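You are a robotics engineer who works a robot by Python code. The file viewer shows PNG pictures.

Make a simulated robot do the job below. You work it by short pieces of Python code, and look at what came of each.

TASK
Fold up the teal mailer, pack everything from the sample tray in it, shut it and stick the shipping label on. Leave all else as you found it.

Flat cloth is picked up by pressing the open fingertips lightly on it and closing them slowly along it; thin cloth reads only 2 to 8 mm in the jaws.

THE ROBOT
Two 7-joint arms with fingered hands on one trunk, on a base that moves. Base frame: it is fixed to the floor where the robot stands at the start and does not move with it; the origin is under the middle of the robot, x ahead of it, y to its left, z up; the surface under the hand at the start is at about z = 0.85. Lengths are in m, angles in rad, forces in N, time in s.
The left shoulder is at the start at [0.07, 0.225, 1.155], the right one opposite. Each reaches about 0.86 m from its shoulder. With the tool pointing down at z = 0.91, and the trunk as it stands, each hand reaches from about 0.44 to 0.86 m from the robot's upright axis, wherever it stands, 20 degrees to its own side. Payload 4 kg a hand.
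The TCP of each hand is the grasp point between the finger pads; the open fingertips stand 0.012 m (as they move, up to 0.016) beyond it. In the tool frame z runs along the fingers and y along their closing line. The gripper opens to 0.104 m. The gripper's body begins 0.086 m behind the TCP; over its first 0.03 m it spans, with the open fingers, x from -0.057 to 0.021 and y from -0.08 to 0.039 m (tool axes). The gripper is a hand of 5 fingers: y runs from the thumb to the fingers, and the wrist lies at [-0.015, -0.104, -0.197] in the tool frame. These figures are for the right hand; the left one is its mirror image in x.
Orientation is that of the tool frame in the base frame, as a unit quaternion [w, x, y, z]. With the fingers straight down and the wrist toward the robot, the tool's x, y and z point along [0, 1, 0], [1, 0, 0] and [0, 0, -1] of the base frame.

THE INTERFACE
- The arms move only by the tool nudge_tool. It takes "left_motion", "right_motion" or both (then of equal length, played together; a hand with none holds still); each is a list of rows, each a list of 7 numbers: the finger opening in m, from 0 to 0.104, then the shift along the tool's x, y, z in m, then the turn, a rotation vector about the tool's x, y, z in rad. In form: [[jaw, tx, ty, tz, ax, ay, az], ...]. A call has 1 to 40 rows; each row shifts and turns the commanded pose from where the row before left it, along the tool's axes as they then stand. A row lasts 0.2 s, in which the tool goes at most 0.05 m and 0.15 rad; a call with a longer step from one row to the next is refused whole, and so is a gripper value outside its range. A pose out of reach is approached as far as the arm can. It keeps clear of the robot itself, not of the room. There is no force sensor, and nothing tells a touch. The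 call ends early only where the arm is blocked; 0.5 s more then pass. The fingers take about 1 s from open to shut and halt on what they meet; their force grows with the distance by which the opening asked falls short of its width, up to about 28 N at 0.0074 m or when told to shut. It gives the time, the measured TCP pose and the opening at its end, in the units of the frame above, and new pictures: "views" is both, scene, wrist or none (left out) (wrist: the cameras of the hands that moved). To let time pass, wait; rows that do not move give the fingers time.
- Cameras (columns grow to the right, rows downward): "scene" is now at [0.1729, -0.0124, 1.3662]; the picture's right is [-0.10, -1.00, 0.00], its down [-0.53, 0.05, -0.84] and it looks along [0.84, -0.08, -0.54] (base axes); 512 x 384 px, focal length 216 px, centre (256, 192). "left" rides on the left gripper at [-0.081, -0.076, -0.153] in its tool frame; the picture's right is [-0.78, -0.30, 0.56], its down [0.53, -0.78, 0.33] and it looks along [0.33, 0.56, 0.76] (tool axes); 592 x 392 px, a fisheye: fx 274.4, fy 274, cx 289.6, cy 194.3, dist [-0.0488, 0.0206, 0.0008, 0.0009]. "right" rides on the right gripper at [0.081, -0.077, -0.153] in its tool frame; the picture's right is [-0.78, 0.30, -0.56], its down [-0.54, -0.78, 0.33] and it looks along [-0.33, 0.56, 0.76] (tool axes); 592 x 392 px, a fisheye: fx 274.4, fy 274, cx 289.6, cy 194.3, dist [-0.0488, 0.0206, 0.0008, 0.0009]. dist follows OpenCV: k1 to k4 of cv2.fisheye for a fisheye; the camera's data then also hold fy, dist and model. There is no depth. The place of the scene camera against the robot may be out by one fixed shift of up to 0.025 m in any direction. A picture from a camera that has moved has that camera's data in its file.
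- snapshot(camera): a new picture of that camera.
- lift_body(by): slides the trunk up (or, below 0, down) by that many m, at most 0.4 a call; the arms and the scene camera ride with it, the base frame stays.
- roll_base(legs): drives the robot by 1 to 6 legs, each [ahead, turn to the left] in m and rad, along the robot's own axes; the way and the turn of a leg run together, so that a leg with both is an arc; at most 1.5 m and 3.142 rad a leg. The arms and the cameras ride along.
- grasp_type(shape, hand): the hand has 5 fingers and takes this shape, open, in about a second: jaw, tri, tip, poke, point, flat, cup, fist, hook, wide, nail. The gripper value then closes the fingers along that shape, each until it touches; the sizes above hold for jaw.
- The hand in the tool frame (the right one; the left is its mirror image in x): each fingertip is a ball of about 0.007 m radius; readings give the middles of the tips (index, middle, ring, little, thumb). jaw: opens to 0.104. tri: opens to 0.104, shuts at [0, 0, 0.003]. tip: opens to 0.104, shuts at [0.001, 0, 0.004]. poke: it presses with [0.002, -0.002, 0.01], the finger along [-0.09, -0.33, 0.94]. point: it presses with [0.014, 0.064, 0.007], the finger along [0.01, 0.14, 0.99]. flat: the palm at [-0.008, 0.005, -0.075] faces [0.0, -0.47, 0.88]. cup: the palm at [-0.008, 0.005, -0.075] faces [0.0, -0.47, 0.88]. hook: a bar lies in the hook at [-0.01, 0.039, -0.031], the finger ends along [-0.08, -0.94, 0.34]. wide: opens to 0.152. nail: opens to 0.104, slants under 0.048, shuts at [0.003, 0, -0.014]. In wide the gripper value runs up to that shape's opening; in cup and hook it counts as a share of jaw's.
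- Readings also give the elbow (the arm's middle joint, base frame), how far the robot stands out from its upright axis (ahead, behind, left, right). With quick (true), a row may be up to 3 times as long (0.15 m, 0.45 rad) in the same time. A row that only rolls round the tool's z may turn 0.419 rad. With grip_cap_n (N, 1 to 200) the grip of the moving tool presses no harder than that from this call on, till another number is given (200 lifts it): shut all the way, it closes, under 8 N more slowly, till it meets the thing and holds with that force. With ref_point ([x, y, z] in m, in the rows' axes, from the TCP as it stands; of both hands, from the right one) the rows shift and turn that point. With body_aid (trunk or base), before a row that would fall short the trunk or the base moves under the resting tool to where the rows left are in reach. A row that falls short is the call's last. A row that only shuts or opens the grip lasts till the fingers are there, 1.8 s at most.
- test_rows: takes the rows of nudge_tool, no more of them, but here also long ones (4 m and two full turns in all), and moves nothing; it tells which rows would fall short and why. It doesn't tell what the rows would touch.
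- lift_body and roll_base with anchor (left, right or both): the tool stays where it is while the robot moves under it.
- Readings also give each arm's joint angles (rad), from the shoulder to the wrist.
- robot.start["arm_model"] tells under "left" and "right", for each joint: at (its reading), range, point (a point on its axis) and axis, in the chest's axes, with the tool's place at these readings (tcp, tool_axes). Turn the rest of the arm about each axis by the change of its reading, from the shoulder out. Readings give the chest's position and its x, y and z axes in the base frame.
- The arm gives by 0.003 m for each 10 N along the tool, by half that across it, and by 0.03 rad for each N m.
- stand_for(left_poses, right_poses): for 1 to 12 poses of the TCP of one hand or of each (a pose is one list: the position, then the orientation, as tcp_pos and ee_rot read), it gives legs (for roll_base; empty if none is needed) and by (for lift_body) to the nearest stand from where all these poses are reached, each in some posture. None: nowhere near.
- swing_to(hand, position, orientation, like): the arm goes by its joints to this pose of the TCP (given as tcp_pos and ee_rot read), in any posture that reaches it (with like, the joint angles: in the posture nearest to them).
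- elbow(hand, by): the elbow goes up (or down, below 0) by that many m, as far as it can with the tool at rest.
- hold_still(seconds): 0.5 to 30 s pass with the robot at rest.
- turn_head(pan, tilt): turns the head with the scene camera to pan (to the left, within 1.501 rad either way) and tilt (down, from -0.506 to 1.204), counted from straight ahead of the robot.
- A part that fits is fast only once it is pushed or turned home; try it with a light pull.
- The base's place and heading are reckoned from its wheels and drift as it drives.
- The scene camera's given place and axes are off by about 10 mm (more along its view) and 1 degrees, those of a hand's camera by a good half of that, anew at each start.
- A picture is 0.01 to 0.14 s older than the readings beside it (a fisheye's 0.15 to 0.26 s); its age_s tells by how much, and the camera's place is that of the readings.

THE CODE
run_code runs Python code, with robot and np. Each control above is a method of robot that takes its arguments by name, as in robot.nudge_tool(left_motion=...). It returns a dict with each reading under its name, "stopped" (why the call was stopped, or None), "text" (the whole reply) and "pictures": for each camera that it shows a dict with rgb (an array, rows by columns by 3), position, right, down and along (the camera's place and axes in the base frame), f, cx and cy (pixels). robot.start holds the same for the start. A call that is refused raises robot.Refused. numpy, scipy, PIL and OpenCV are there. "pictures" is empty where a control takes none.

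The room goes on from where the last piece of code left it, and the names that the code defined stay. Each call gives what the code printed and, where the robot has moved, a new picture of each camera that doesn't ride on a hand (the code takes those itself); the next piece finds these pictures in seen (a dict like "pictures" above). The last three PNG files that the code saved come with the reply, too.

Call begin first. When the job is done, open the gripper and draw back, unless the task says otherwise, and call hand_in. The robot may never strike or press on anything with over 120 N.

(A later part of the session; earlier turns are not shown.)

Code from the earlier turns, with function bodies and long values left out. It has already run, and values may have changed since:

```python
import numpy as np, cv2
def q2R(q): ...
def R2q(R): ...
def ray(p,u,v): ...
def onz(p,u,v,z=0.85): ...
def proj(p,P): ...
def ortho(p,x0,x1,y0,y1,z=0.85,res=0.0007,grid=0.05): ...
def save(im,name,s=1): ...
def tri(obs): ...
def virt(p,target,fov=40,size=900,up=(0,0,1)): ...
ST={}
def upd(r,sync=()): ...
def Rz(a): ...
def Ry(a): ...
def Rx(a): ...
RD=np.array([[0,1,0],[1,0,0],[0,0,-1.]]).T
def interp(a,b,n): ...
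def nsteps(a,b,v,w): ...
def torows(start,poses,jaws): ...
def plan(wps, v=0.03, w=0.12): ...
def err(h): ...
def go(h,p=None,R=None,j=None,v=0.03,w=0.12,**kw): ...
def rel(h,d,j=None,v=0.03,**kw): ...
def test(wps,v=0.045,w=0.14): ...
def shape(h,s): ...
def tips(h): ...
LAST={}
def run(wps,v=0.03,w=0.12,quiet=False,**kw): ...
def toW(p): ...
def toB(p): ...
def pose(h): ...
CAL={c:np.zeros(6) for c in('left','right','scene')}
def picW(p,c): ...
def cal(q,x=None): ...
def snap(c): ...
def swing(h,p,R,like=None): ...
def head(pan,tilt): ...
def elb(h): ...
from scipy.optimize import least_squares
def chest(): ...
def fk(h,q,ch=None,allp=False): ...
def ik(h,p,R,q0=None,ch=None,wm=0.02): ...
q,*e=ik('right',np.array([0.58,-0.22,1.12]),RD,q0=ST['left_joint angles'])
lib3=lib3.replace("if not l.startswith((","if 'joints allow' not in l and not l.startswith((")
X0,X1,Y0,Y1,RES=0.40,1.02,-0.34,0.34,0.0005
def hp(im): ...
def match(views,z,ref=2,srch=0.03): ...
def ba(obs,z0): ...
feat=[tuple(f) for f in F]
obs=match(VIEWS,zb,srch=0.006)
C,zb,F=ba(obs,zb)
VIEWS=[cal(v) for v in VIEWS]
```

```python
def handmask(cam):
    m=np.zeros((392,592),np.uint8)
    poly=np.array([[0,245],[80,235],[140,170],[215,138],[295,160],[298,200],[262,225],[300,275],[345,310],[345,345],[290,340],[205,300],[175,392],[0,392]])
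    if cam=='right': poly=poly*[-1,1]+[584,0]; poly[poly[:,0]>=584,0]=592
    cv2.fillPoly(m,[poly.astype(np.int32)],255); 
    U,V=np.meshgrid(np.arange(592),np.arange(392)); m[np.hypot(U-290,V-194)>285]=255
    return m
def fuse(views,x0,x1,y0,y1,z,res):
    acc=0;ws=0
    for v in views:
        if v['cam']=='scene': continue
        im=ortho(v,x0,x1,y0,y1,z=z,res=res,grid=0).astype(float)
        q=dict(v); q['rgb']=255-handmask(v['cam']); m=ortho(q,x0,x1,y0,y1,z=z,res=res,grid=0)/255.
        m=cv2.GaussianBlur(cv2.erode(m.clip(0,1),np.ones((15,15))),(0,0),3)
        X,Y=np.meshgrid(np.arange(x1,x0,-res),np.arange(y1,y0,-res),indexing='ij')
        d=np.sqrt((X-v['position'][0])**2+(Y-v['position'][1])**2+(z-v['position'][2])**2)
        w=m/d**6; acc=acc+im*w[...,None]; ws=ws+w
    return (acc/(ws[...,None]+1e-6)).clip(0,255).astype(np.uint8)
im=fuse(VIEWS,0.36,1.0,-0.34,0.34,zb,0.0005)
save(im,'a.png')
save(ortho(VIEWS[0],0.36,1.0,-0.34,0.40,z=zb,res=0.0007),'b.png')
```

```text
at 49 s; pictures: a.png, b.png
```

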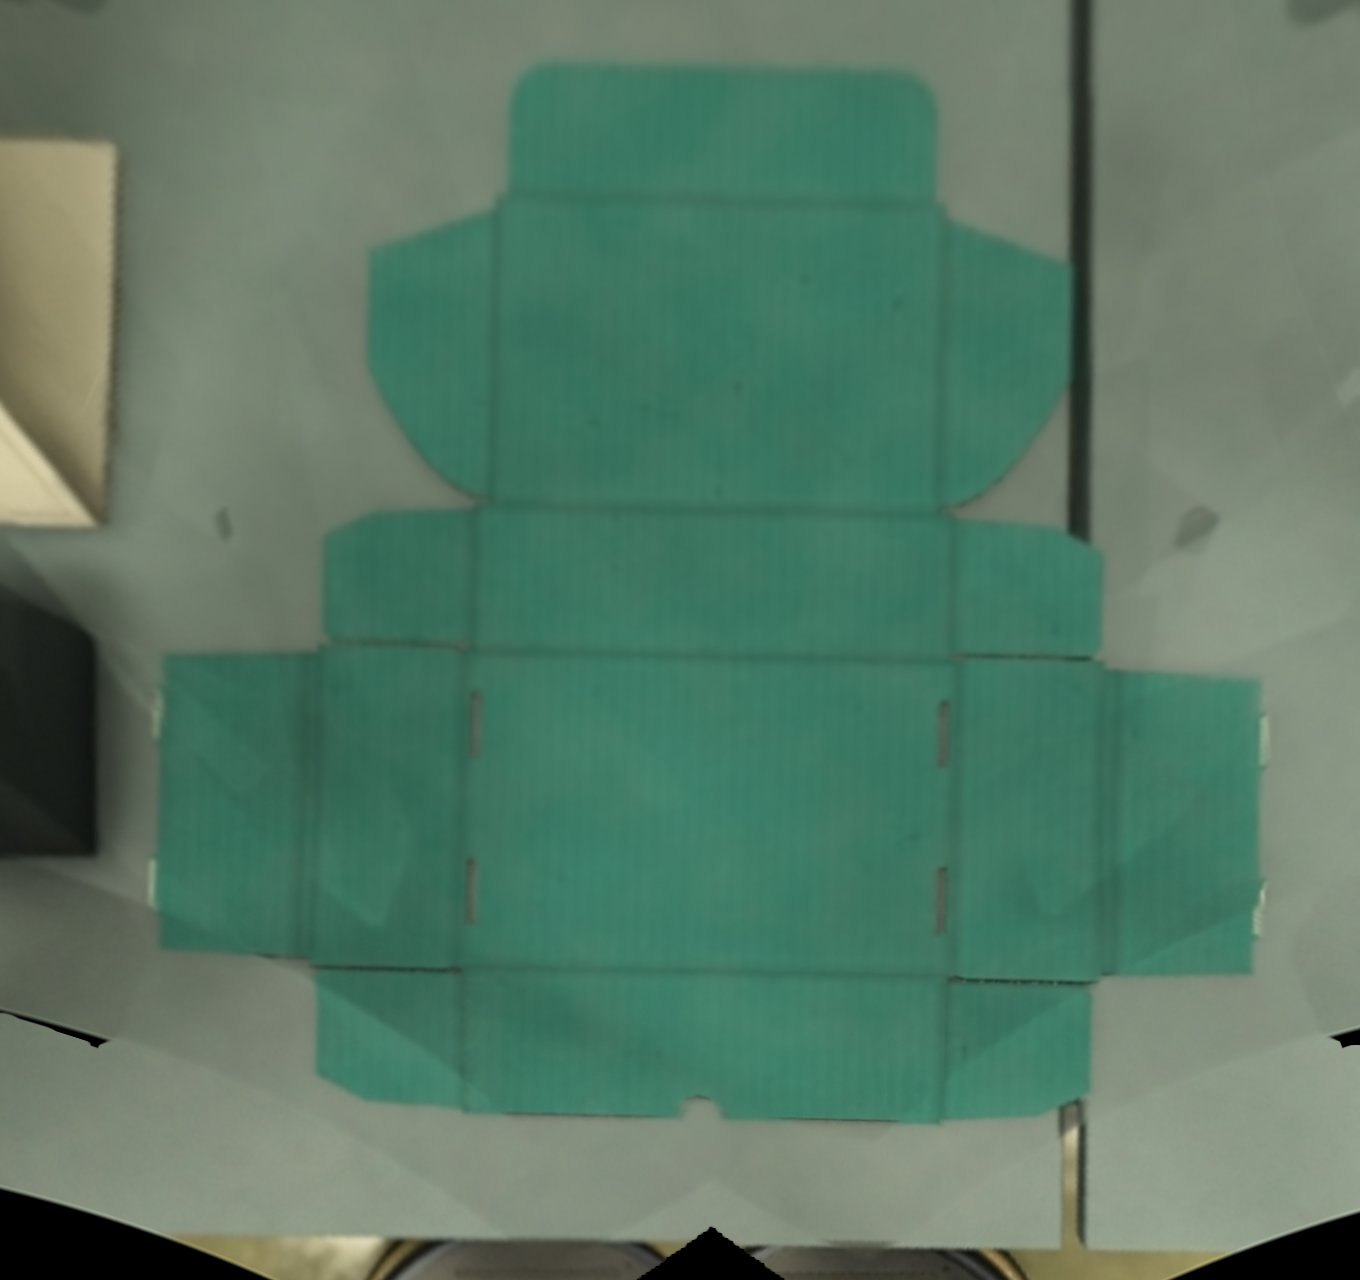

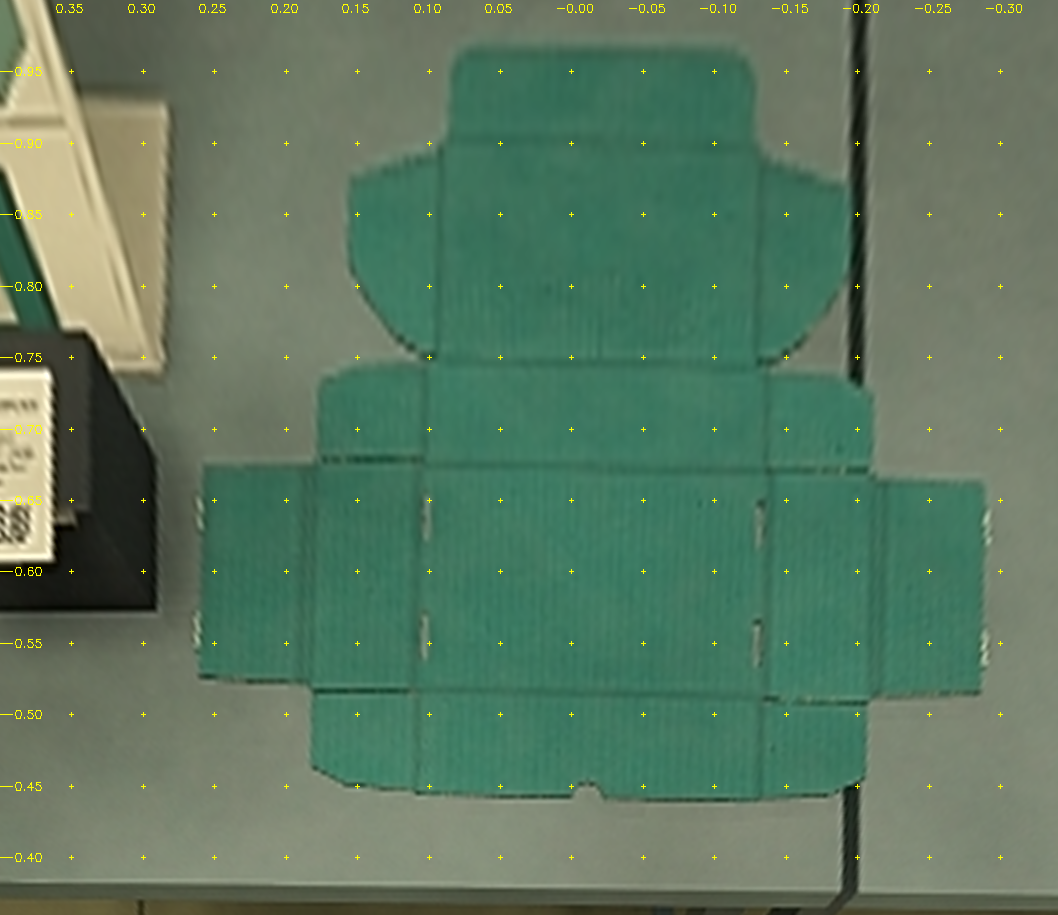

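```python
run({'left':[([0.56,0.16,1.10],Rz(-35)@Ry(-25)@RD)],'right':[([0.58,-0.06,1.10],RD)]})
ims=[]
def look(cam,target,fov=30,size=480,up=(0,0,1)):
    return virt(snap(cam),target,fov,size,up)
shape('right','nail')
for j in (0.104,0.06,0.048,0.035,0.02,0.0):
    go('right',j=j,quiet=True); upd(robot.hold_still(seconds=0.5))
    print(j,ST['right_opening'],ST['right_fingertips'])
    ims.append(look('left',pose('right')[0]+[0,0,0.02],40)['rgb'])
save(np.vstack([np.hstack(ims[:3]),np.hstack(ims[3:])]),'a.png')
save(snap('left')['rgb'],'b.png',2)
```

```text
left at [0.5606 0.1621 1.1   ] err mm [0.6 2.1 0. ] deg [-0.1  0.1  0.1] open 0.1036
right at [ 0.5797 -0.0577  1.0997] err mm [-0.3  2.3 -0.3] deg [-0.1 -0.2  0. ] open 0.1035
0.104 0.0982 [[-0.0007, 0.058, 0.0014], [-0.0087, -0.0039, -0.0468], [-0.0251, -0.0072, -0.055], [-0.0362, -0.0087, -0.0606], [0.0, -0.0596, 0.0022]]
0.06 0.06 [[0.0005, 0.0369, -0.0043], [-0.0093, -0.0042, -0.047], [-0.0249, -0.0065, -0.0545], [-0.0374, -0.0083, -0.0607], [-0.0002, -0.038, -0.0051]]
0.048 0.048 [[0.0013, 0.0315, -0.0147], [-0.0096, -0.004, -0.0475], [-0.0249, -0.0065, -0.0545], [-0.0355, -0.0075, -0.0607], [0.0008, -0.0322, -0.0144]]
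0.035 0.0352 [[0.0026, 0.0246, -0.0135], [-0.0096, -0.0042, -0.0471], [-0.0256, -0.0071, -0.0546], [-0.0368, -0.0081, -0.0622], [0.0019, -0.0264, -0.0156]]
0.02 0.0195 [[0.0029, 0.017, -0.014], [-0.0085, -0.0046, -0.0469], [-0.0255, -0.0069, -0.0549], [-0.0372, -0.0073, -0.0613], [0.0016, -0.0178, -0.0152]]
0.0 0.0 [[0.0049, 0.0038, -0.0135], [-0.009, -0.0041, -0.0519], [-0.0245, -0.0073, -0.0604], [-0.0363, -0.0077, -0.0664], [0.0021, -0.0073, -0.0154]]
at 62 s; pictures: scene, a.png, b.png
```

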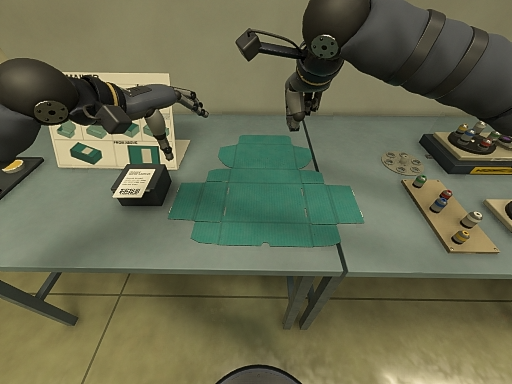

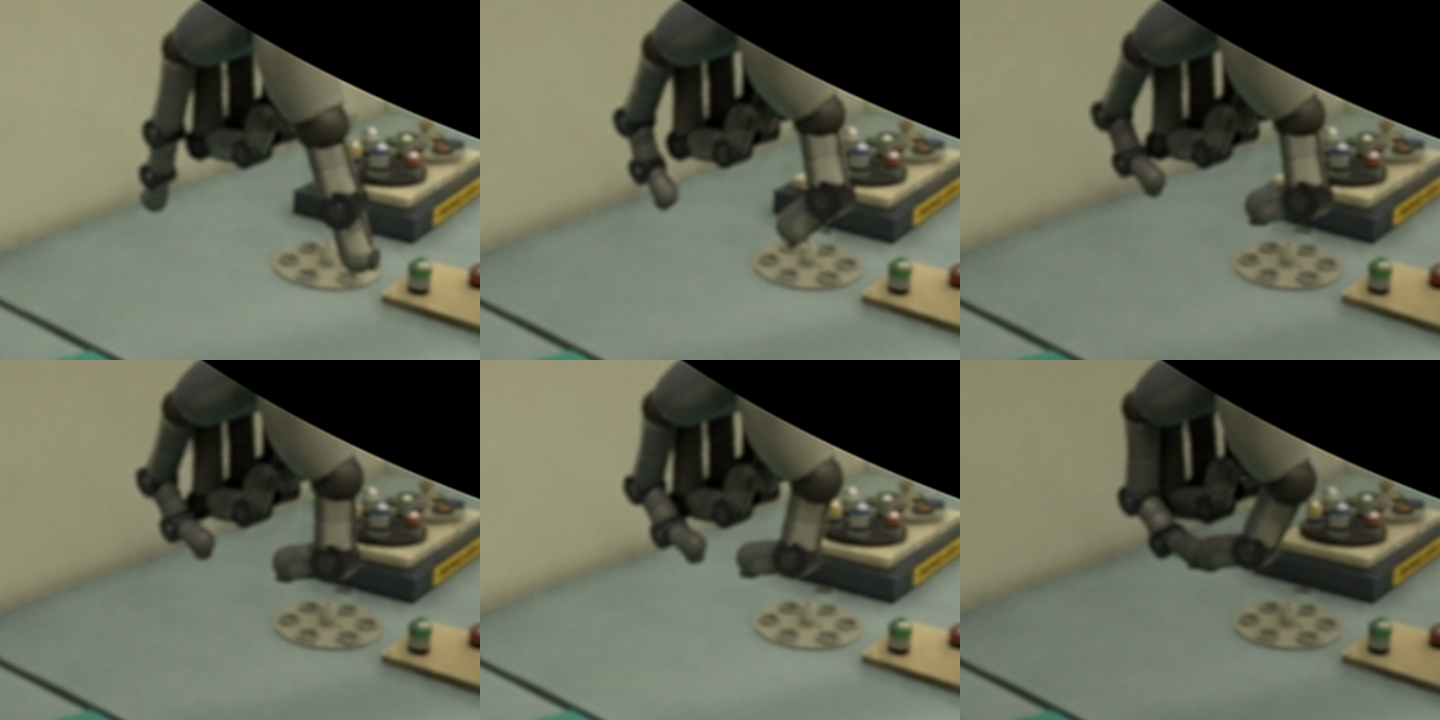

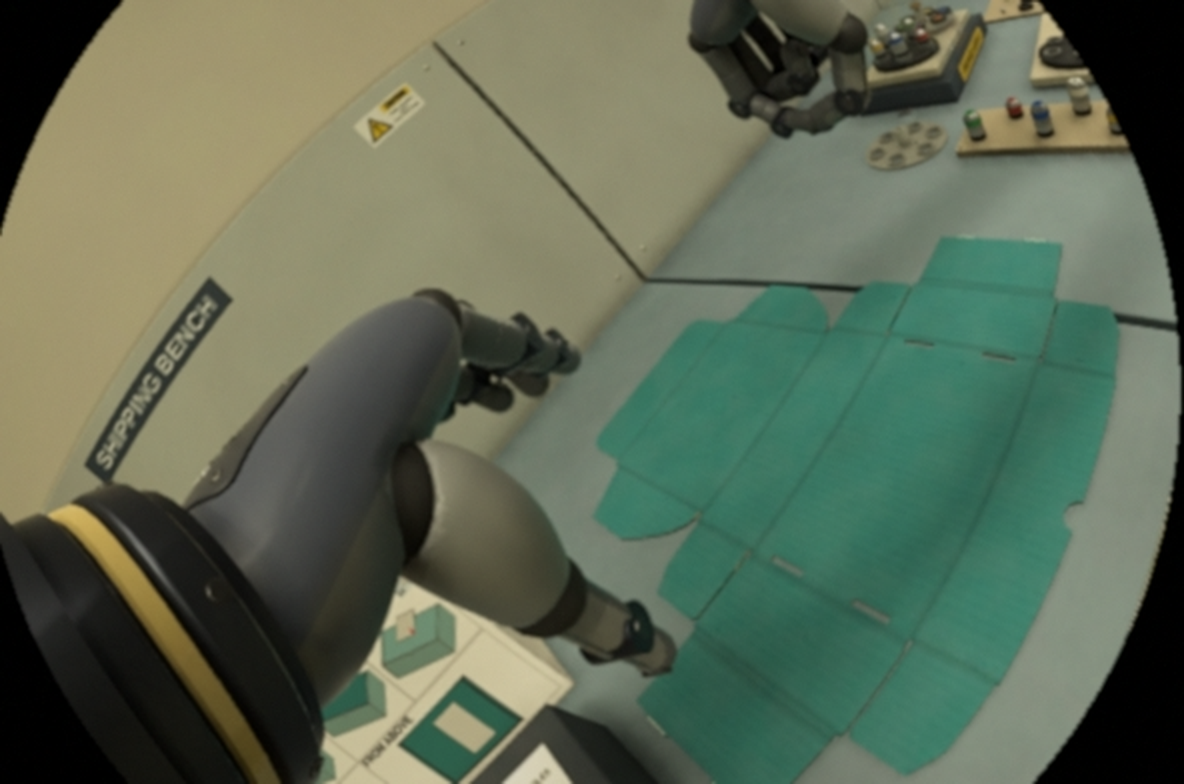

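```python
RH=np.array([[0,0,-1.],[1,0,0],[0,-1,0]]).T
go('right',[0.60,-0.05,1.17],RD,j=0.045)
go('left',[0.62,0.10,1.06],RH)
go('left',[0.638,-0.06,1.06],RH)
ims=[]
for j in (0.06,0.045,0.03):
    go('right',j=j,quiet=True); upd(robot.hold_still(seconds=0.5))
    v=look('left',pose('right')[0]+[0,0,0.02],55,900)
    for t in tips('right')[[0,4]]:
        u=proj(v,t); cv2.circle(v['rgb'],(int(u[0]),int(u[1])),int(0.007*v['f']/np.linalg.norm(t-v['position'])),(255,0,0),1)
    ims.append(cv2.convertScaleAbs(v['rgb'],alpha=1.6)[100:550])
save(np.vstack(ims),'a.png')
```

```text
right at [ 0.5987 -0.0508  1.1713] err mm [-1.3 -0.8  1.3] deg [-0.1 -0.2  0.1] open 0.0412
left at [0.6208 0.1012 1.06  ] err mm [0.8 1.2 0. ] deg [-0.2 -0.2 -0. ] open 0.1036
left at [ 0.637  -0.0581  1.0605] err mm [-1.   1.9  0.5] deg [-0.2 -0.2 -0. ] open 0.1036
at 73 s; pictures: scene, a.png
```

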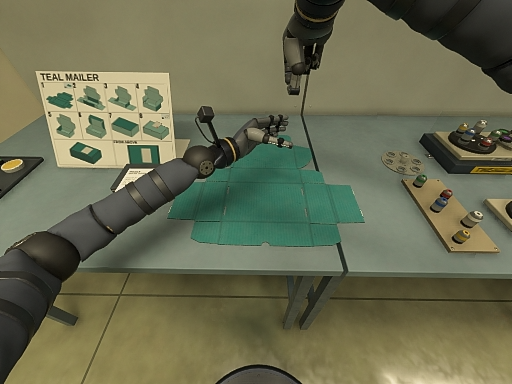

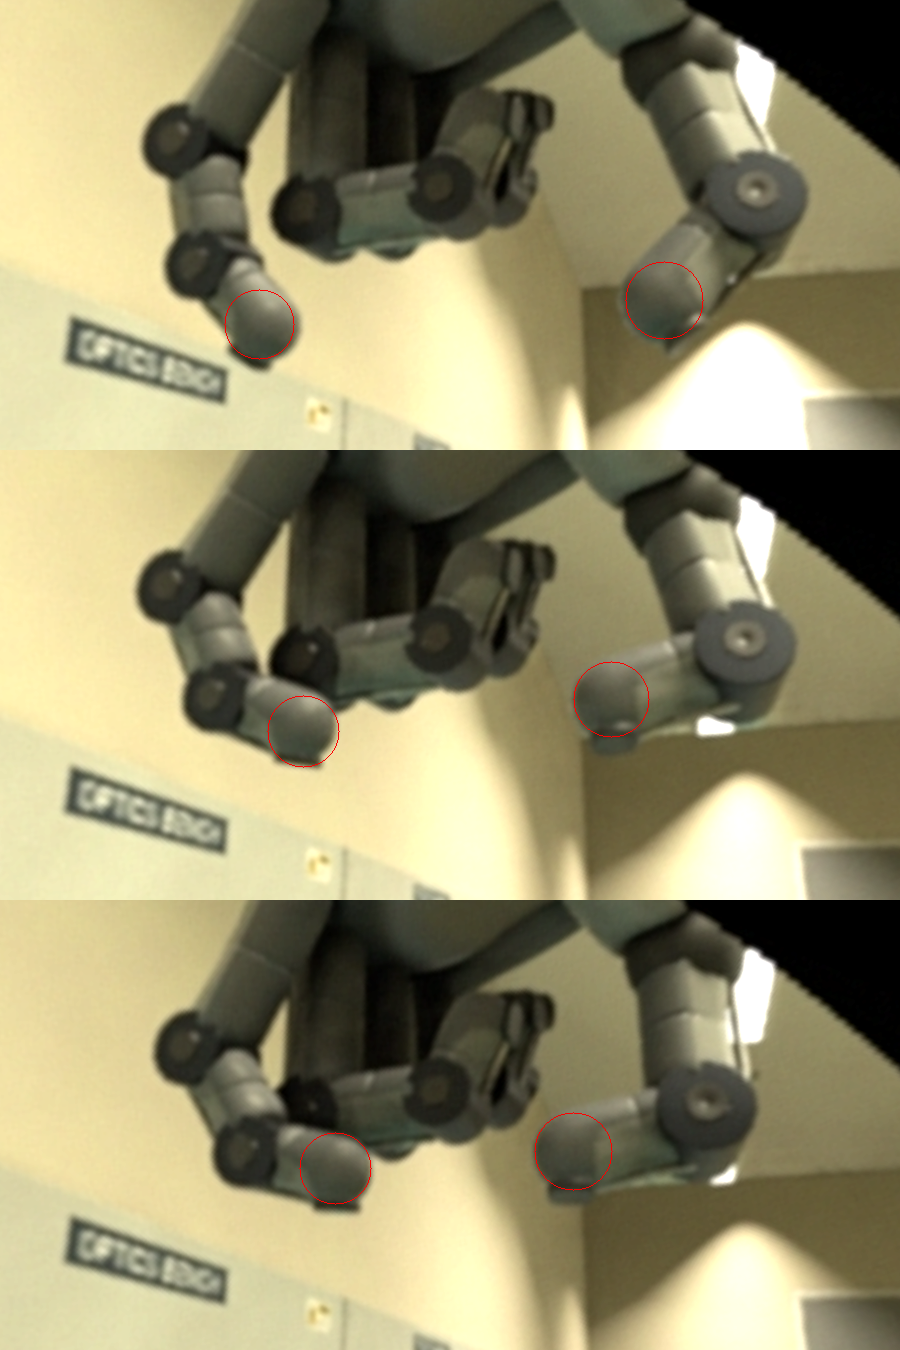

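```python
lib6=r'''
BOX={'c':np.array([0.5934,-0.0145,0.0]),'a':-1.2}
def B(u,v,z): return BOX['c']+Rz(BOX['a'])@np.array([u,v,0.])+[0,0,z]
def BR(yaw,pitch=0,roll=0): return Rz(BOX['a']+yaw)@Ry(-pitch)@Rx(roll)@RD
def toBox(p): return Rz(BOX['a']).T@(np.array(p)-BOX['c'])
def look(cam,target,fov=30,size=480,up=(0,0,1)): return virt(snap(cam),target,fov,size,up)
def wait(s=0.5): return upd(robot.hold_still(seconds=s))
def tcp_for(P,R,t): return np.array(P)-R@np.array(t)
def crop(p,target,half=100,s=4):
    u,v=proj(p,target).astype(int); H,W=p['rgb'].shape[:2]
    u=int(np.clip(u,half,W-half)); hv=int(half*0.75); v=int(np.clip(v,hv,H-hv))
    return cv2.resize(p['rgb'][v-hv:v+hv,u-half:u+half],None,fx=s,fy=s,interpolation=cv2.INTER_CUBIC)
def three(target,fov=(40,60,60),size=640,name='a.png',gain=1.25):
    P={c:snap(c) for c in('scene','left','right')}; LAST['P']=P
    ims=[virt(P[c],target,f,size)['rgb'] for c,f in zip(('scene','left','right'),fov)]
    save(cv2.convertScaleAbs(np.hstack([ims[1],ims[0],ims[2]]),alpha=gain),name); return P
'''
open('lib6.py','w').write(lib6); exec(lib6)
go('left',[0.62,0.12,1.05],RH)
go('right',[0.50,-0.20,1.10],BR(0,20),j=0.06)
RLh=BR(-80,0)
print(test({'left':[(B(0.02,0.045,1.0),RLh),(B(0.02,0.045,0.859),RLh)]}))
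go('left',B(0.02,0.045,1.0),RLh)
go('left',B(0.02,0.045,0.872),RLh)
for z in (0.868,0.865,0.863,0.861,0.859):
    go('left',B(0.02,0.045,z),v=0.003); print(np.round(tips('left')[:,2],4))
wait()
print(ST['right_fingertips'])
TH=np.array([0,-0.038,-0.0051])
Rr=BR(0,33)
print(test({'right':[(tcp_for(B(-0.17,-0.08,0.90),Rr,TH),Rr),(tcp_for(B(-0.17,-0.08,0.858),Rr,TH),Rr)]}))
```

```text
left at [0.6195 0.1213 1.0511] err mm [-0.5  1.3  1.1] deg [-0.3 -0.2  0.1] open 0.1036
right at [ 0.501  -0.2     1.0977] err mm [ 1.  -0.  -2.3] deg [ 0.2  0.1 -0.1] open 0.0602
every row is in reach
left fingertips at the last pose, as now bent (base frame): [[0.641, -0.288, 0.857], [0.658, -0.289, 0.856], [0.675, -0.29, 0.86], [0.69, -0.287, 0.879], [0.647, -0.171, 0.858]]
left at [0.6137 0.0303 1.0008] err mm [-0.7  0.3  0.8] deg [-0. -0. -0.] open 0.1036
left at [0.6127 0.03   0.8734] err mm [-1.6 -0.1  1.4] deg [-0.1  0.1  0.1] open 0.1036
left at [0.6125 0.0289 0.8696] err mm [-1.9 -1.1  1.6] deg [-0.1 -0.   0.1] open 0.1036
[0.8663 0.8658 0.8693 0.8893 0.8674]
left at [0.6133 0.0286 0.8656] err mm [-1.  -1.5  0.6] deg [-0.1 -0.   0.1] open 0.1036
[0.8623 0.8618 0.8653 0.8853 0.8634]
left at [0.6132 0.03   0.8643] err mm [-1.1 -0.1  1.3] deg [-0.2  0.1  0.1] open 0.1037
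[0.8611 0.8606 0.8641 0.884  0.862 ]
left at [0.6133 0.03   0.864 ] err mm [-1.  -0.1  3. ] deg [-0.4 -0.2  0.1] open 0.1036
[0.8611 0.8606 0.8641 0.8841 0.8614]
left at [0.6141 0.0298 0.8635] err mm [-0.3 -0.3  4.5] deg [-0.8 -0.2  0.1] open 0.1029
[0.8609 0.8604 0.864  0.884  0.8606]
[[0.0004, 0.0378, -0.0046], [-0.0091, -0.0039, -0.0475], [-0.0245, -0.0073, -0.0549], [-0.0362, -0.0088, -0.0623], [0.0004, -0.0377, -0.0059]]
right hand would fall short: row 1 (row 1: joint 4 at its end (1 is at the shoulder); short by 0.109 m and 0.105 rad; another posture of the arm reaches the last pose; with body_aid the robot looks for a place from which the rows are in reach)
right fingertips at the last pose, as now bent (base frame): [[0.501, -0.331, 0.898], [0.443, -0.33, 0.911], [0.434, -0.345, 0.916], [0.426, -0.355, 0.921], [0.439, -0.32, 0.858]]
at 86 s; pictures: scene
```

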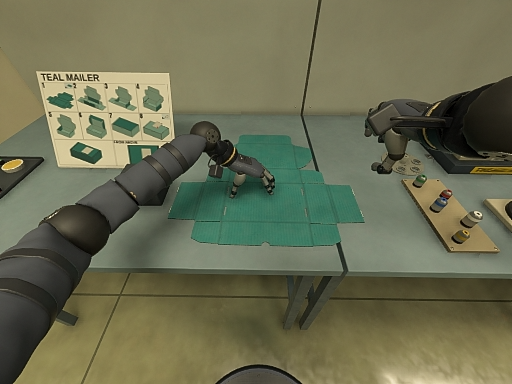

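```python
Rr=BR(12,33)
wp=[(tcp_for(B(-0.08,-0.22,1.0),BR(0,20),TH),BR(0,20)),(tcp_for(B(-0.12,-0.16,0.90),Rr,TH),Rr),(tcp_for(B(-0.168,-0.08,0.88),Rr,TH),Rr)]
t=test({'right':wp+[(tcp_for(B(-0.168,-0.08,0.858),Rr,TH),Rr)]}); print(t)
if t.startswith('every'):
    run({'right':wp})
    for z in (0.868,0.863,0.861,0.859,0.857):
        go('right',tcp_for(B(-0.168,-0.08,z),Rr,TH),v=0.004); print(toBox(tips('right')[4]),ST['right_fingertips'][4])
    wait()
    P=three(B(-0.155,-0.08,0.86),fov=(30,30,45))
```

```text
every row is in reach
right fingertips at the last pose, as now bent (base frame): [[0.504, -0.318, 0.898], [0.447, -0.329, 0.911], [0.441, -0.346, 0.916], [0.436, -0.357, 0.921], [0.441, -0.321, 0.858]]
right at [ 0.4584 -0.0839  0.8959] err mm [ 0.6  0.6 -0.5] deg [ 0.  -0.1 -0.1] open 0.0602
right at [ 0.4583 -0.0833  0.8838] err mm [ 0.5  1.2 -0.6] deg [ 0.  -0.1 -0.1] open 0.0602
[-0.1677 -0.0784  0.8681] [0.0004, -0.0377, -0.0059]
right at [ 0.4589 -0.084   0.8782] err mm [ 1.2  0.5 -1.2] deg [ 0.  -0.1 -0.1] open 0.0602
[-0.1671 -0.0791  0.8625] [0.0004, -0.0377, -0.0059]
right at [ 0.4588 -0.084   0.8767] err mm [ 1.   0.5 -0.7] deg [ 0.  -0.1 -0.1] open 0.0602
[-0.1673 -0.0791  0.861 ] [0.0004, -0.0377, -0.0059]
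right at [ 0.4598 -0.0841  0.8751] err mm [ 2.   0.3 -0.3] deg [-0.  -0.1  0.1] open 0.0602
[-0.1662 -0.0793  0.8594] [0.0004, -0.0377, -0.0059]
right at [ 0.4593 -0.0835  0.8743] err mm [1.5 1.  0.9] deg [-0.  -0.2 -0.1] open 0.0602
[-0.1667 -0.0786  0.8586] [0.0004, -0.0377, -0.0059]
at 93 s; pictures: scene, a.png
```

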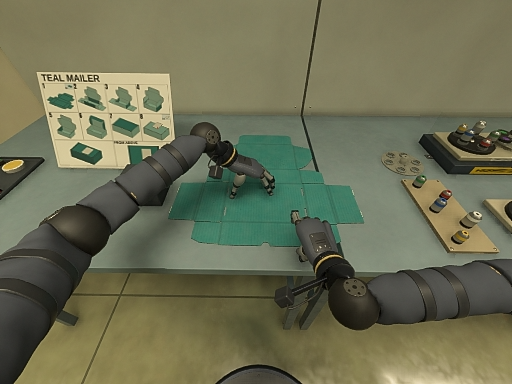

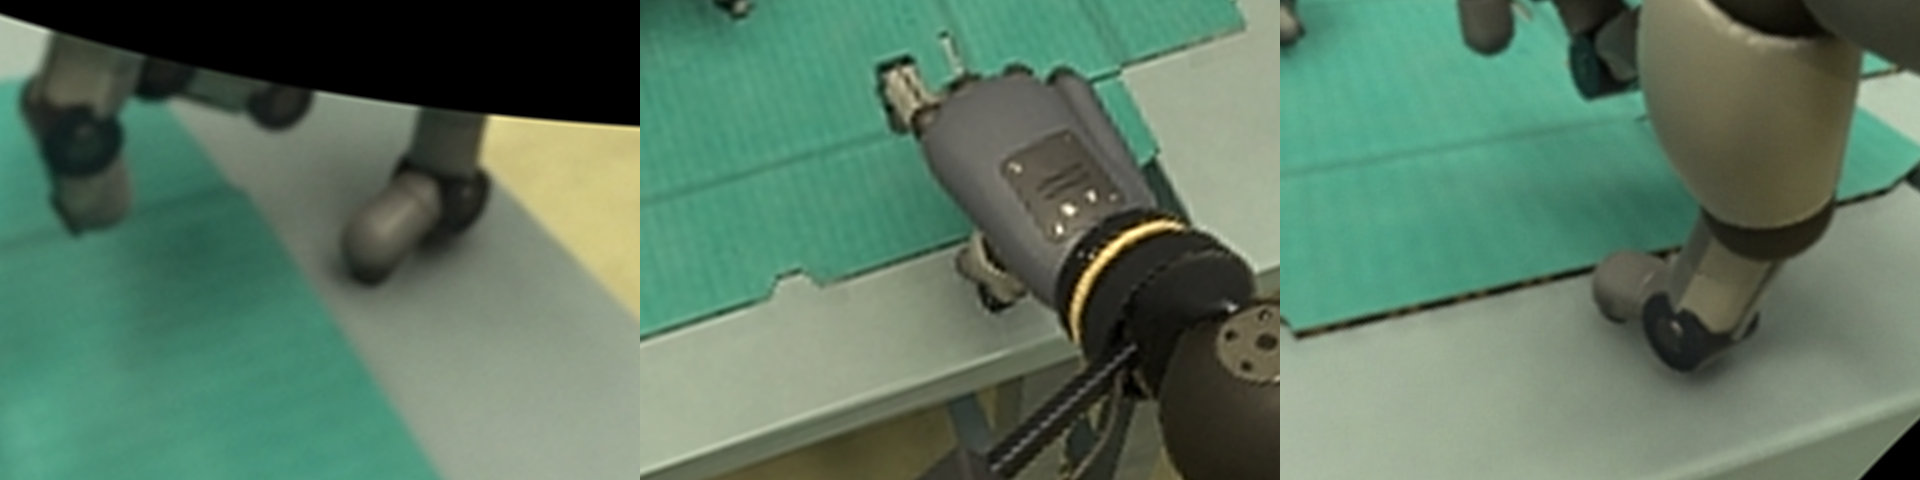

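```python
for u in (-0.162,-0.158,-0.156,-0.154,-0.152):
    go('right',tcp_for(B(u,-0.08,0.8565),Rr,TH),v=0.002); print(toBox(tips('right')[4]),ST['right_fingertips'][4])
wait()
P=three(B(-0.155,-0.08,0.86),fov=(30,25,35))
```

```text
right at [ 0.4632 -0.0831  0.8722] err mm [-0.6  1.5 -0.7] deg [0.  0.1 0. ] open 0.0601
[-0.1637 -0.0791  0.8562] [-0.0003, -0.0387, -0.006]
right at [ 0.4666 -0.0839  0.8736] err mm [-1.2  0.8  0.7] deg [0.  0.1 0. ] open 0.0601
[-0.1602 -0.0798  0.8576] [-0.0003, -0.0387, -0.006]
right at [ 0.4698 -0.0842  0.8739] err mm [0.  0.5 1. ] deg [ 0.1  0.2 -0. ] open 0.0601
[-0.157  -0.08    0.8579] [-0.0003, -0.0387, -0.006]
right at [ 0.4692 -0.0839  0.8743] err mm [-2.6  0.9  1.4] deg [0.1 0.1 0.1] open 0.0603
[-0.1586 -0.0798  0.8579] [-0.0002, -0.0397, -0.0062]
right at [ 0.4712 -0.0838  0.8738] err mm [-2.6  1.   0.9] deg [-0.   0.2 -0.1] open 0.0603
[-0.1549 -0.0797  0.8586] [-0.0006, -0.0377, -0.0062]
at 97 s; pictures: scene, a.png
```

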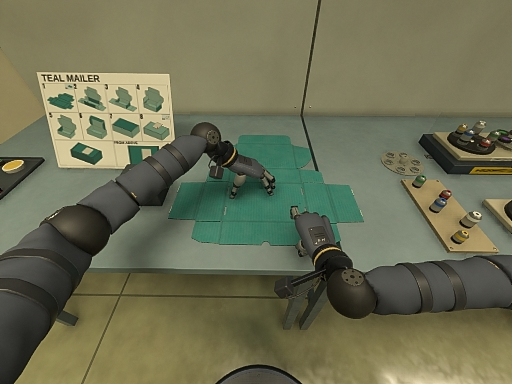

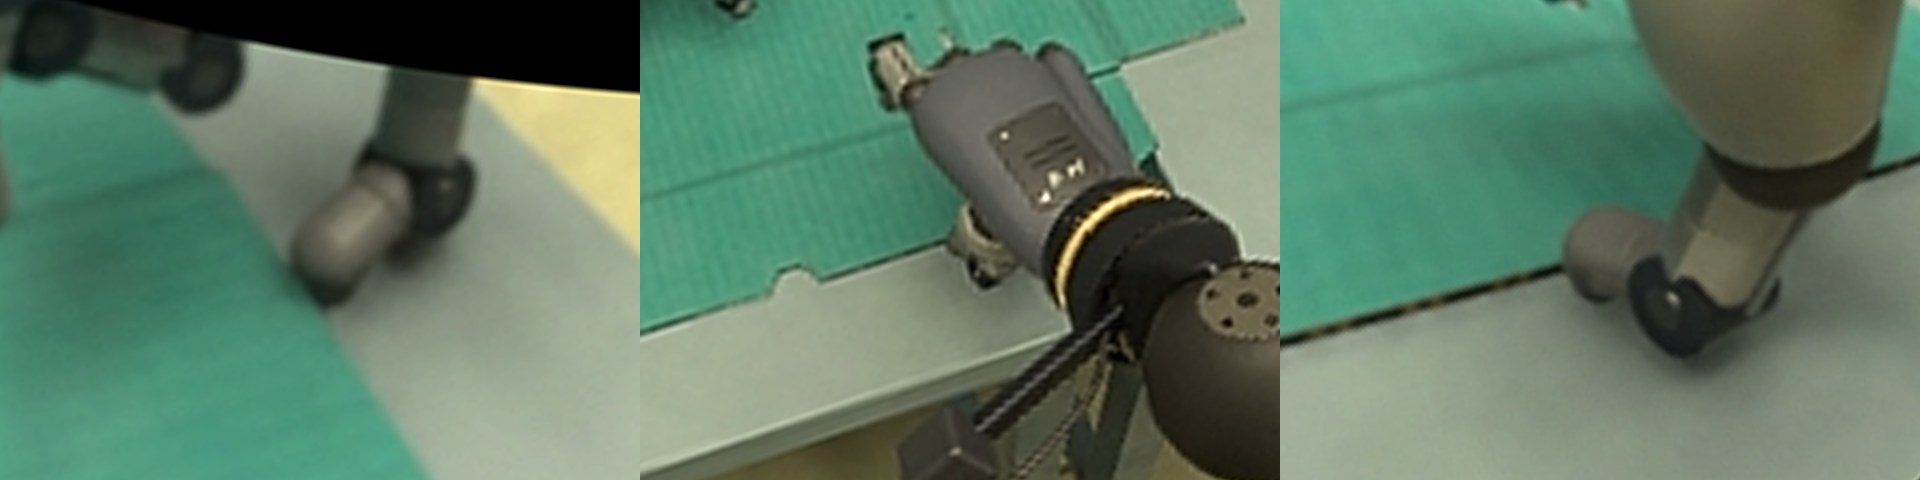

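```python
wp=[(tcp_for(B(-0.151,-0.08,0.857),Rr,TH),None)]
for th in (3,6,9,12,15):
    a=np.radians(th); wp.append((tcp_for(B(-0.079-0.072*np.cos(a),-0.08,0.857+0.072*np.sin(a)),Rr,TH),None))
run({'right':wp},v=0.002); wait()
print(toBox(tips('right')[4]))
P=three(B(-0.14,-0.08,0.87),fov=(40,45,60))
```

```text
right at [ 0.4785 -0.0856  0.8907] err mm [ 1.3 -0.7 -1.4] deg [ 0.1 -0.2 -0. ] open 0.06
[-0.1474 -0.0812  0.8754]
at 101 s; pictures: scene, a.png
```

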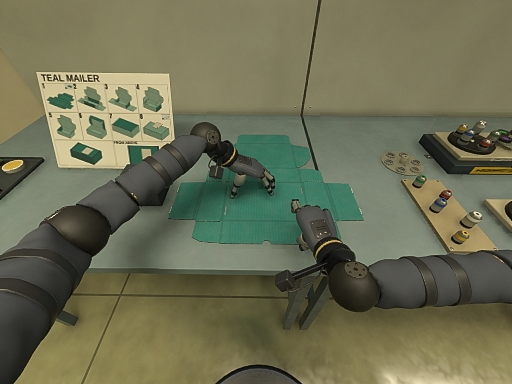

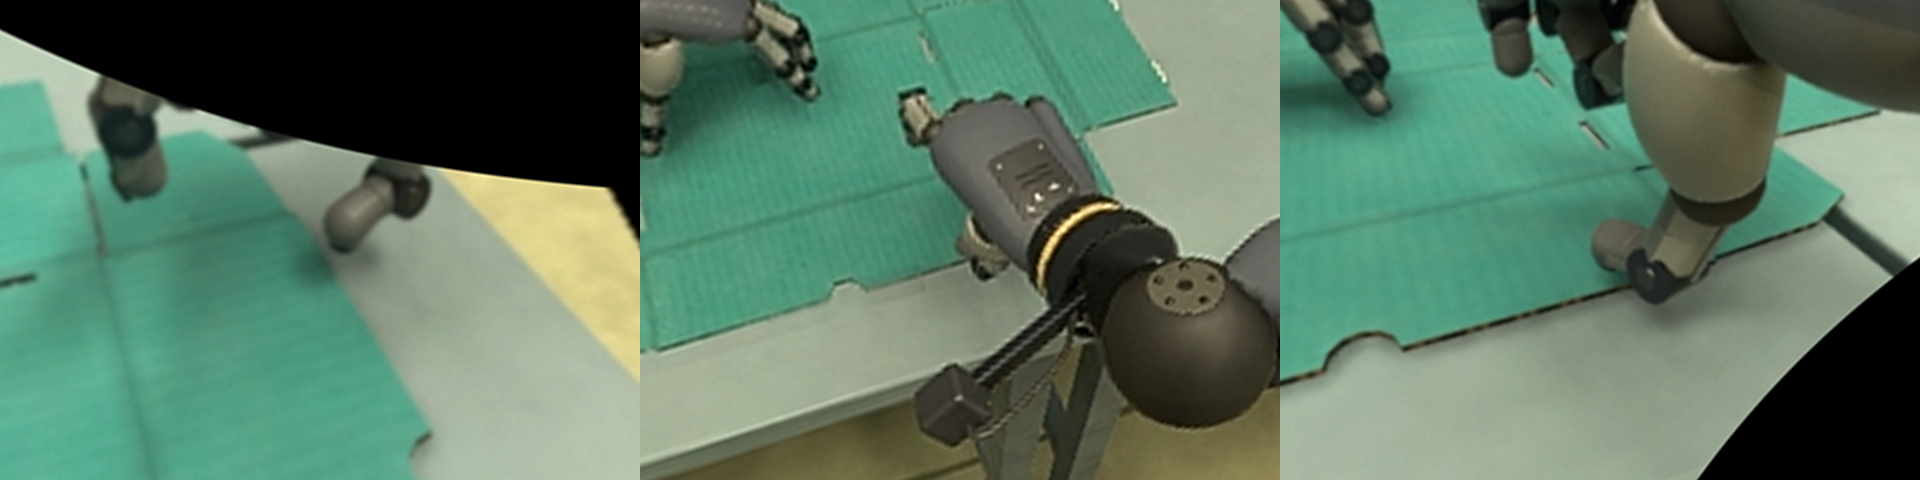

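```python
lib7=r'''
ANG={k:0. for k in 'F Bk eFL eFR eBL eBR Lid Tuck dL dR sL sR b1L b2L b1R b2R'.split()}
ZB=0.852
def panels(ang=None,box=None):
    A=dict(ANG); A.update(ang or {}); bx=box or BOX
    Rb=Rz(bx['a']); o0=bx['c']+[0,0,ZB]
    if 'R' in bx: Rb=bx['R']
    U,V,N=Rb.T; out={}; fr={}
    def child(o,e,d,n,a):
        a=np.radians(a); return o,e,d*np.cos(a)+n*np.sin(a),n*np.cos(a)-d*np.sin(a)
    def put(name,f,pts):
        o,e,d,n=f; fr[name]=f; out[name]=np.array([o+e*a+d*b for a,b in pts])
    def rect(w,h): return [(-w,0),(w,0),(w,h),(-w,h)]
    put('base',(o0,V,U,N),[(-.123,-.079),(.123,-.079),(.123,.079),(-.123,.079)])
    for i,(sv,su) in enumerate([(1,1),(1,-1),(-1,1),(-1,-1)]):
        put('slot%d'%i,(o0,V,U,N),[(sv*.115,su*.026),(sv*.120,su*.026),(sv*.120,su*.058),(sv*.115,su*.058)])
    for nm,s,e in(('F',-1,'eF'),('Bk',1,'eB')):
        f=child(o0+s*.079*U,V,s*U,N,A[nm])
        put(nm,f,rect(.1195,.073) if s>0 else [(-.1195,0),(.1195,0),(.1195,.073),(.01,.073),(.007,.066),(0,.063),(-.007,.066),(-.01,.073),(-.1195,.073)])
        for sd,sv in(('L',1),('R',-1)):
            g=child(f[0]+sv*.1195*V,f[2],sv*V,f[3],A[e+sd]); put(e+sd,g,[(.002,0),(.071,0),(.069,.05),(.056,.074),(.002,.074)])
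    f=fr['Bk']; l=child(f[0]+.073*f[2],V,f[2],f[3],A['Lid']); put('Lid',l,rect(.112,.154))
    t=child(l[0]+.154*l[2],V,l[2],l[3],A['Tuck']); put('Tuck',t,[(-.1065,0),(.1065,0),(.1065,.05),(.102,.062),(.09,.067),(-.09,.067),(-.102,.062),(-.1065,.05)])
    for sd,sv in(('L',1),('R',-1)):
        g=child(l[0]+sv*.112*V,l[2],sv*V,l[3],A['d'+sd]); put('d'+sd,g,[(.003,0),(.008,.016),(.021,.033),(.042,.05),(.067,.064),(.125,.064),(.148,0)])
        s=child(o0+sv*.123*V,U,sv*V,N,A['s'+sd]); put('s'+sd,s,rect(.079,.074))
        b=child(s[0]+.074*s[2],U,s[2],s[3],A['b1'+sd]); put('b'+sd,b,rect(.076,.007))
        n=child(b[0]+.007*b[2],U,b[2],b[3],A['b2'+sd]); put('i'+sd,n,rect(.0737,.0705))
        for k,su in enumerate((1,-1)): put('tab%s%d'%(sd,k),n,[(su*.03,.0705),(su*.054,.0705),(su*.054,.0745),(su*.03,.0745)])
    return out,fr
def overlay(p,ang=None,box=None,only=None,col=(255,40,40)):
    im=p['rgb'].copy(); P,_=panels(ang,box)
    for k,poly in P.items():
        if only and not k.startswith(tuple(only)): continue
        pts=np.concatenate([np.linspace(poly[i],poly[(i+1)%len(poly)],8) for i in range(len(poly))])
        if ((pts-p['position'])@p['along']).min()<0.01: continue
        uv=proj(p,pts); cv2.polylines(im,[(uv*16).astype(np.int32)],True,col,1,cv2.LINE_AA,4)
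    return im
def zoom(p,u0,v0,u1,v1,s):
    q=dict(p); im=p['rgb'][v0:v1,u0:u1]; q['rgb']=cv2.resize(im,None,fx=s,fy=s,interpolation=cv2.INTER_CUBIC)
    q['f']=p['f']*s; q['cx']=(p['cx']-u0+.5)*s-.5; q['cy']=(p['cy']-v0+.5)*s-.5
    if 'fy' in p: q['fy']=p['fy']*s
    return q
def teal(im):
    f=im.astype(np.float32)+4; return np.clip(((f[...,1]-f[...,0])/(f[...,1]+f[...,0])-0.10)/0.22,0,1)
def render(p,ang=None,box=None,ss=2):
    H,W=p['rgb'].shape[:2]; m=np.zeros((H*ss,W*ss),np.uint8); P,_=panels(ang,box)
    for k,poly in P.items():
        if k.startswith(('slot','tab')): continue
        n=6 if p.get('model')=='fisheye' else 1
        pts=np.concatenate([np.linspace(poly[i],poly[(i+1)%len(poly)],n,endpoint=False) for i in range(len(poly))])
        uv=(proj(p,pts)+.5)*ss-.5; cv2.fillPoly(m,[(np.clip(uv,-5000,5000)*16).astype(np.int32)],255,cv2.LINE_8,4)
    return cv2.resize(m,(W,H),interpolation=cv2.INTER_AREA).astype(np.float32)/255
def occl(p):
    f=p['rgb'].astype(np.float32); t=teal(p['rgb'])
    dark=((f.mean(2)<85)|(f[...,0]>f[...,1]-3))&(t<0.3)
    dark=cv2.morphologyEx(dark.astype(np.uint8),cv2.MORPH_OPEN,np.ones((2,2)))
    dark=cv2.dilate(cv2.morphologyEx(dark,cv2.MORPH_CLOSE,np.ones((7,7))),np.ones((5,5)))
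    return 1-dark.astype(np.float32)
def fit(pics,keys=(),posefit=True,init=None,apply=True,sig=(3,1)):
    T=[teal(p['rgb']) for p in pics]; Wt=[occl(p) for p in pics]
    a0=dict(ANG); a0.update(init or {})
    x=np.array([0,0,0]*posefit+[a0[k] for k in keys],float); n=3*posefit
    def un(x):
        bx={'c':BOX['c']+[x[0]*.001,x[1]*.001,0],'a':BOX['a']+x[2]*.3} if posefit else BOX
        a=dict(a0); a.update(zip(keys,x[n:])); return a,bx
    for sg in sig:
        def f(x):
            a,bx=un(x); return np.concatenate([cv2.GaussianBlur((render(p,a,bx)-t)*w,(0,0),sg)[::2,::2].ravel() for p,t,w in zip(pics,T,Wt)])
        for it in range(8):
            r=f(x); J=np.array([(f(x+d)-f(x-d))/2/1.5 for d in np.eye(len(x))*1.5]).T
            dx=-np.linalg.solve(J.T@J+1e-3*np.eye(len(x)),J.T@r); dx=np.clip(dx,-10,10); x=x+dx
            if np.abs(dx).max()<0.1: break
    a,bx=un(x); print('fit',np.round(bx['c'],4),round(bx['a'],2),{k:round(float(a[k]),1) for k in keys},'cost',round(float(r@r),1))
    if apply: BOX.update(bx); ANG.update(a)
    return a,bx
'''
open('lib7.py','w').write(lib7); exec(lib7)
fit([VIEWS[0]],apply=False)
fit([P['scene']])
save(overlay(zoom(P['scene'],140,110,400,290,5)),'a.png')
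```

```text
fit [ 0.5959 -0.014   0.    ] -1.17 {} cost 131.5
fit [ 0.6017 -0.0137  0.    ] -0.33 {} cost 130.9
at 101 s; pictures: a.png
```

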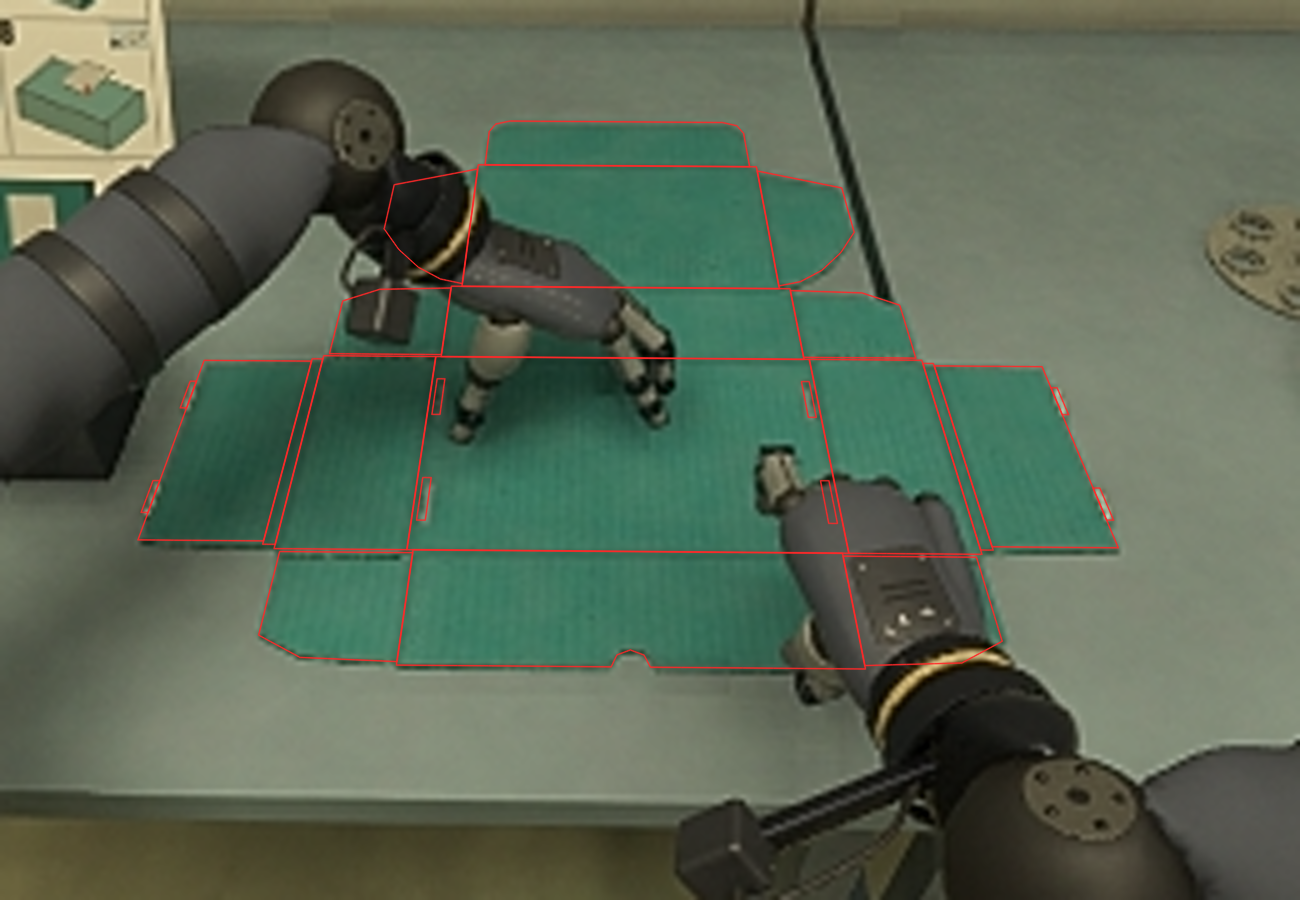

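```python
BOX['c'][0]-=0.002
rel('left',[0,0,0.02])
go('right',tcp_for(B(-0.172,-0.05,0.885),BR(8,47),TH),BR(8,47))
Rr=BR(8,47)
RLh=BR(-80,-1)
go('left',B(0.015,0.01,0.875),RLh)
go('left',B(0.015,0.01,0.857),RLh,v=0.004); print(np.round(tips('left')[:,2],4))
for z in (0.868,0.863,0.861,0.859,0.857):
    go('right',tcp_for(B(-0.168,-0.05,z),Rr,TH),v=0.004); print(toBox(tips('right')[4]))
wait()
P=three(B(-0.155,-0.05,0.86),fov=(30,30,45))
```

```text
left at [0.6133 0.0283 0.879 ] err mm [-1.  -1.8  0. ] deg [-0.2 -0.   0.1] open 0.1038
right at [ 0.4571 -0.0592  0.909 ] err mm [ 0.3 -0.4 -0.3] deg [0.2 0.1 0.1] open 0.06
left at [ 0.6152 -0.0042  0.8752] err mm [ 0.4 -0.4  0.2] deg [-0.4 -0.1  0.2] open 0.1038
left at [ 0.6154 -0.0063  0.8639] err mm [ 0.6 -2.5  6.9] deg [-1.3 -0.6  0.3] open 0.1025
[0.8608 0.8618 0.864  0.8841 0.8608]
right at [ 0.461  -0.0585  0.892 ] err mm [ 0.2  0.3 -0.3] deg [0.1 0.  0. ] open 0.06
[-0.1682 -0.0502  0.8689]
right at [ 0.4605 -0.0582  0.8874] err mm [-0.3  0.6  0.1] deg [0.1 0.  0. ] open 0.06
[-0.1686 -0.0499  0.8643]
right at [ 0.4614 -0.0586  0.8842] err mm [ 0.6  0.2 -1.1] deg [0.1 0.  0. ] open 0.06
[-0.1677 -0.0503  0.8611]
right at [ 0.4612 -0.0584  0.8828] err mm [ 0.4  0.4 -0.5] deg [0.1 0.  0. ] open 0.06
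[-0.168  -0.0501  0.8597]
right at [ 0.4604 -0.0594  0.8822] err mm [-0.4 -0.6  0.9] deg [0.1 0.2 0.1] open 0.06
[-0.1683 -0.0511  0.8591]
at 110 s; pictures: scene, a.png
```

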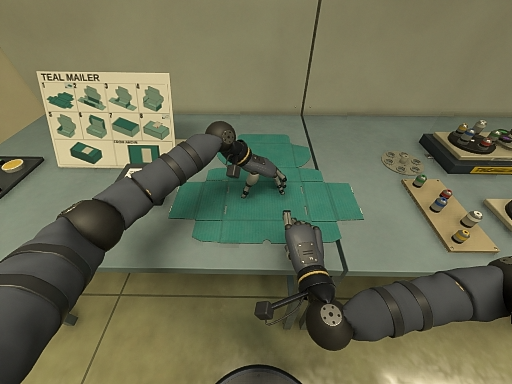

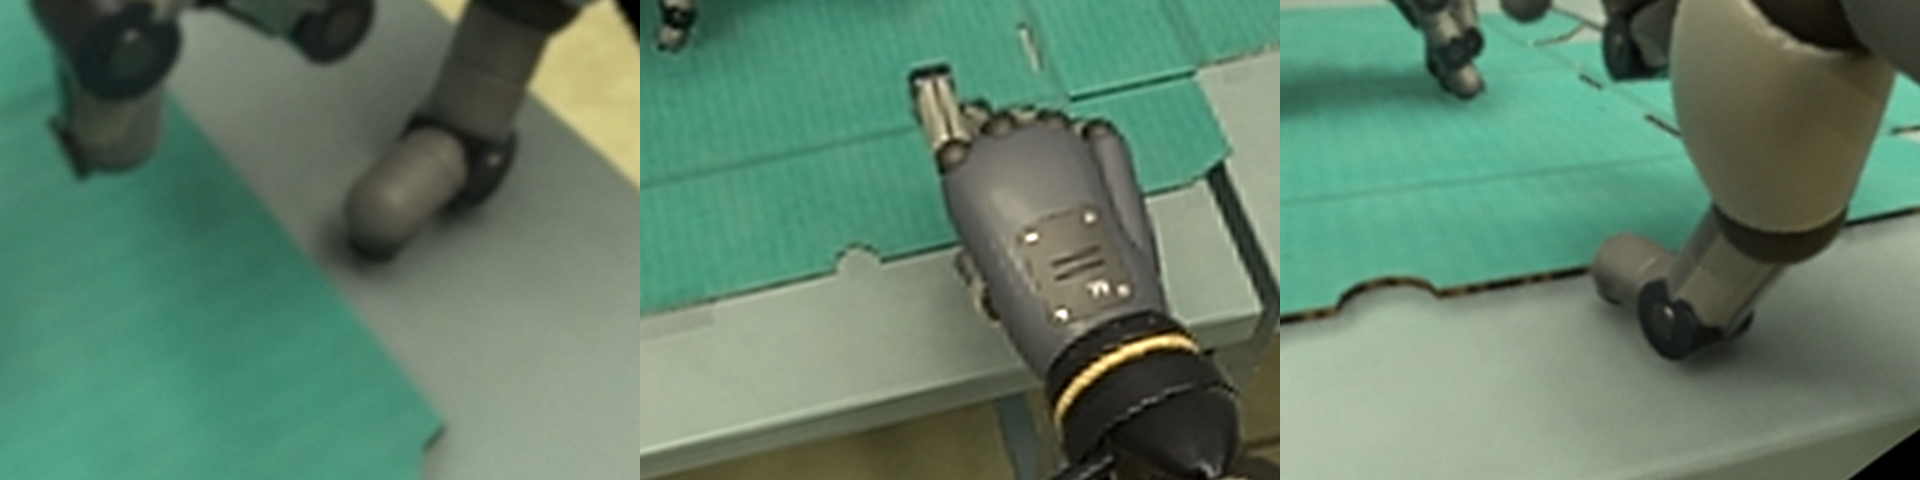

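```python
def strip(ims,n=4,name='a.png',gain=1.3):
    while len(ims)%n: ims.append(np.zeros_like(ims[0]))
    save(cv2.convertScaleAbs(np.vstack([np.hstack(ims[i:i+n]) for i in range(0,len(ims),n)]),alpha=gain),name)
ims=[];ims2=[]
for u,z in ((-0.160,0.8565),(-0.157,0.8565),(-0.155,0.8565),(-0.1535,0.8575),(-0.1535,0.860),(-0.153,0.863),(-0.153,0.867),(-0.152,0.872)):
    go('right',tcp_for(B(u,-0.05,z),Rr,TH),v=0.002,quiet=True); wait(); print(u,z,toBox(tips('right')[4]),np.round(err('right')[0]*1000,1))
    ims.append(look('left',B(-0.152,-0.05,0.86),22,400)['rgb']); ims2.append(look('right',B(-0.152,-0.04,0.86),25,400)['rgb'])
strip(ims+ims2)
```

```text
-0.16 0.8565 [-0.1626 -0.0487  0.8592] [-1.1 -0.2  1.3]
-0.157 0.8565 [-0.1597 -0.0493  0.8582] [-0.9  1.   1.4]
-0.155 0.8565 [-0.1583 -0.0496  0.8587] [-2.6  0.9  1.2]
-0.1535 0.8575 [-0.1587 -0.0487  0.8585] [-3.6  1.4  0.3]
-0.1535 0.86 [-0.1555 -0.0494  0.8589] [-1.4  0.3 -1.8]
-0.153 0.863 [-0.1549 -0.0502  0.862 ] [-1.2 -0.6 -1.7]
-0.153 0.867 [-0.1541 -0.0489  0.8668] [-0.6  0.7 -0.8]
-0.152 0.872 [-0.1541 -0.0494  0.8731] [-1.5  0.2  0.5]
at 122 s; pictures: scene, a.png
```

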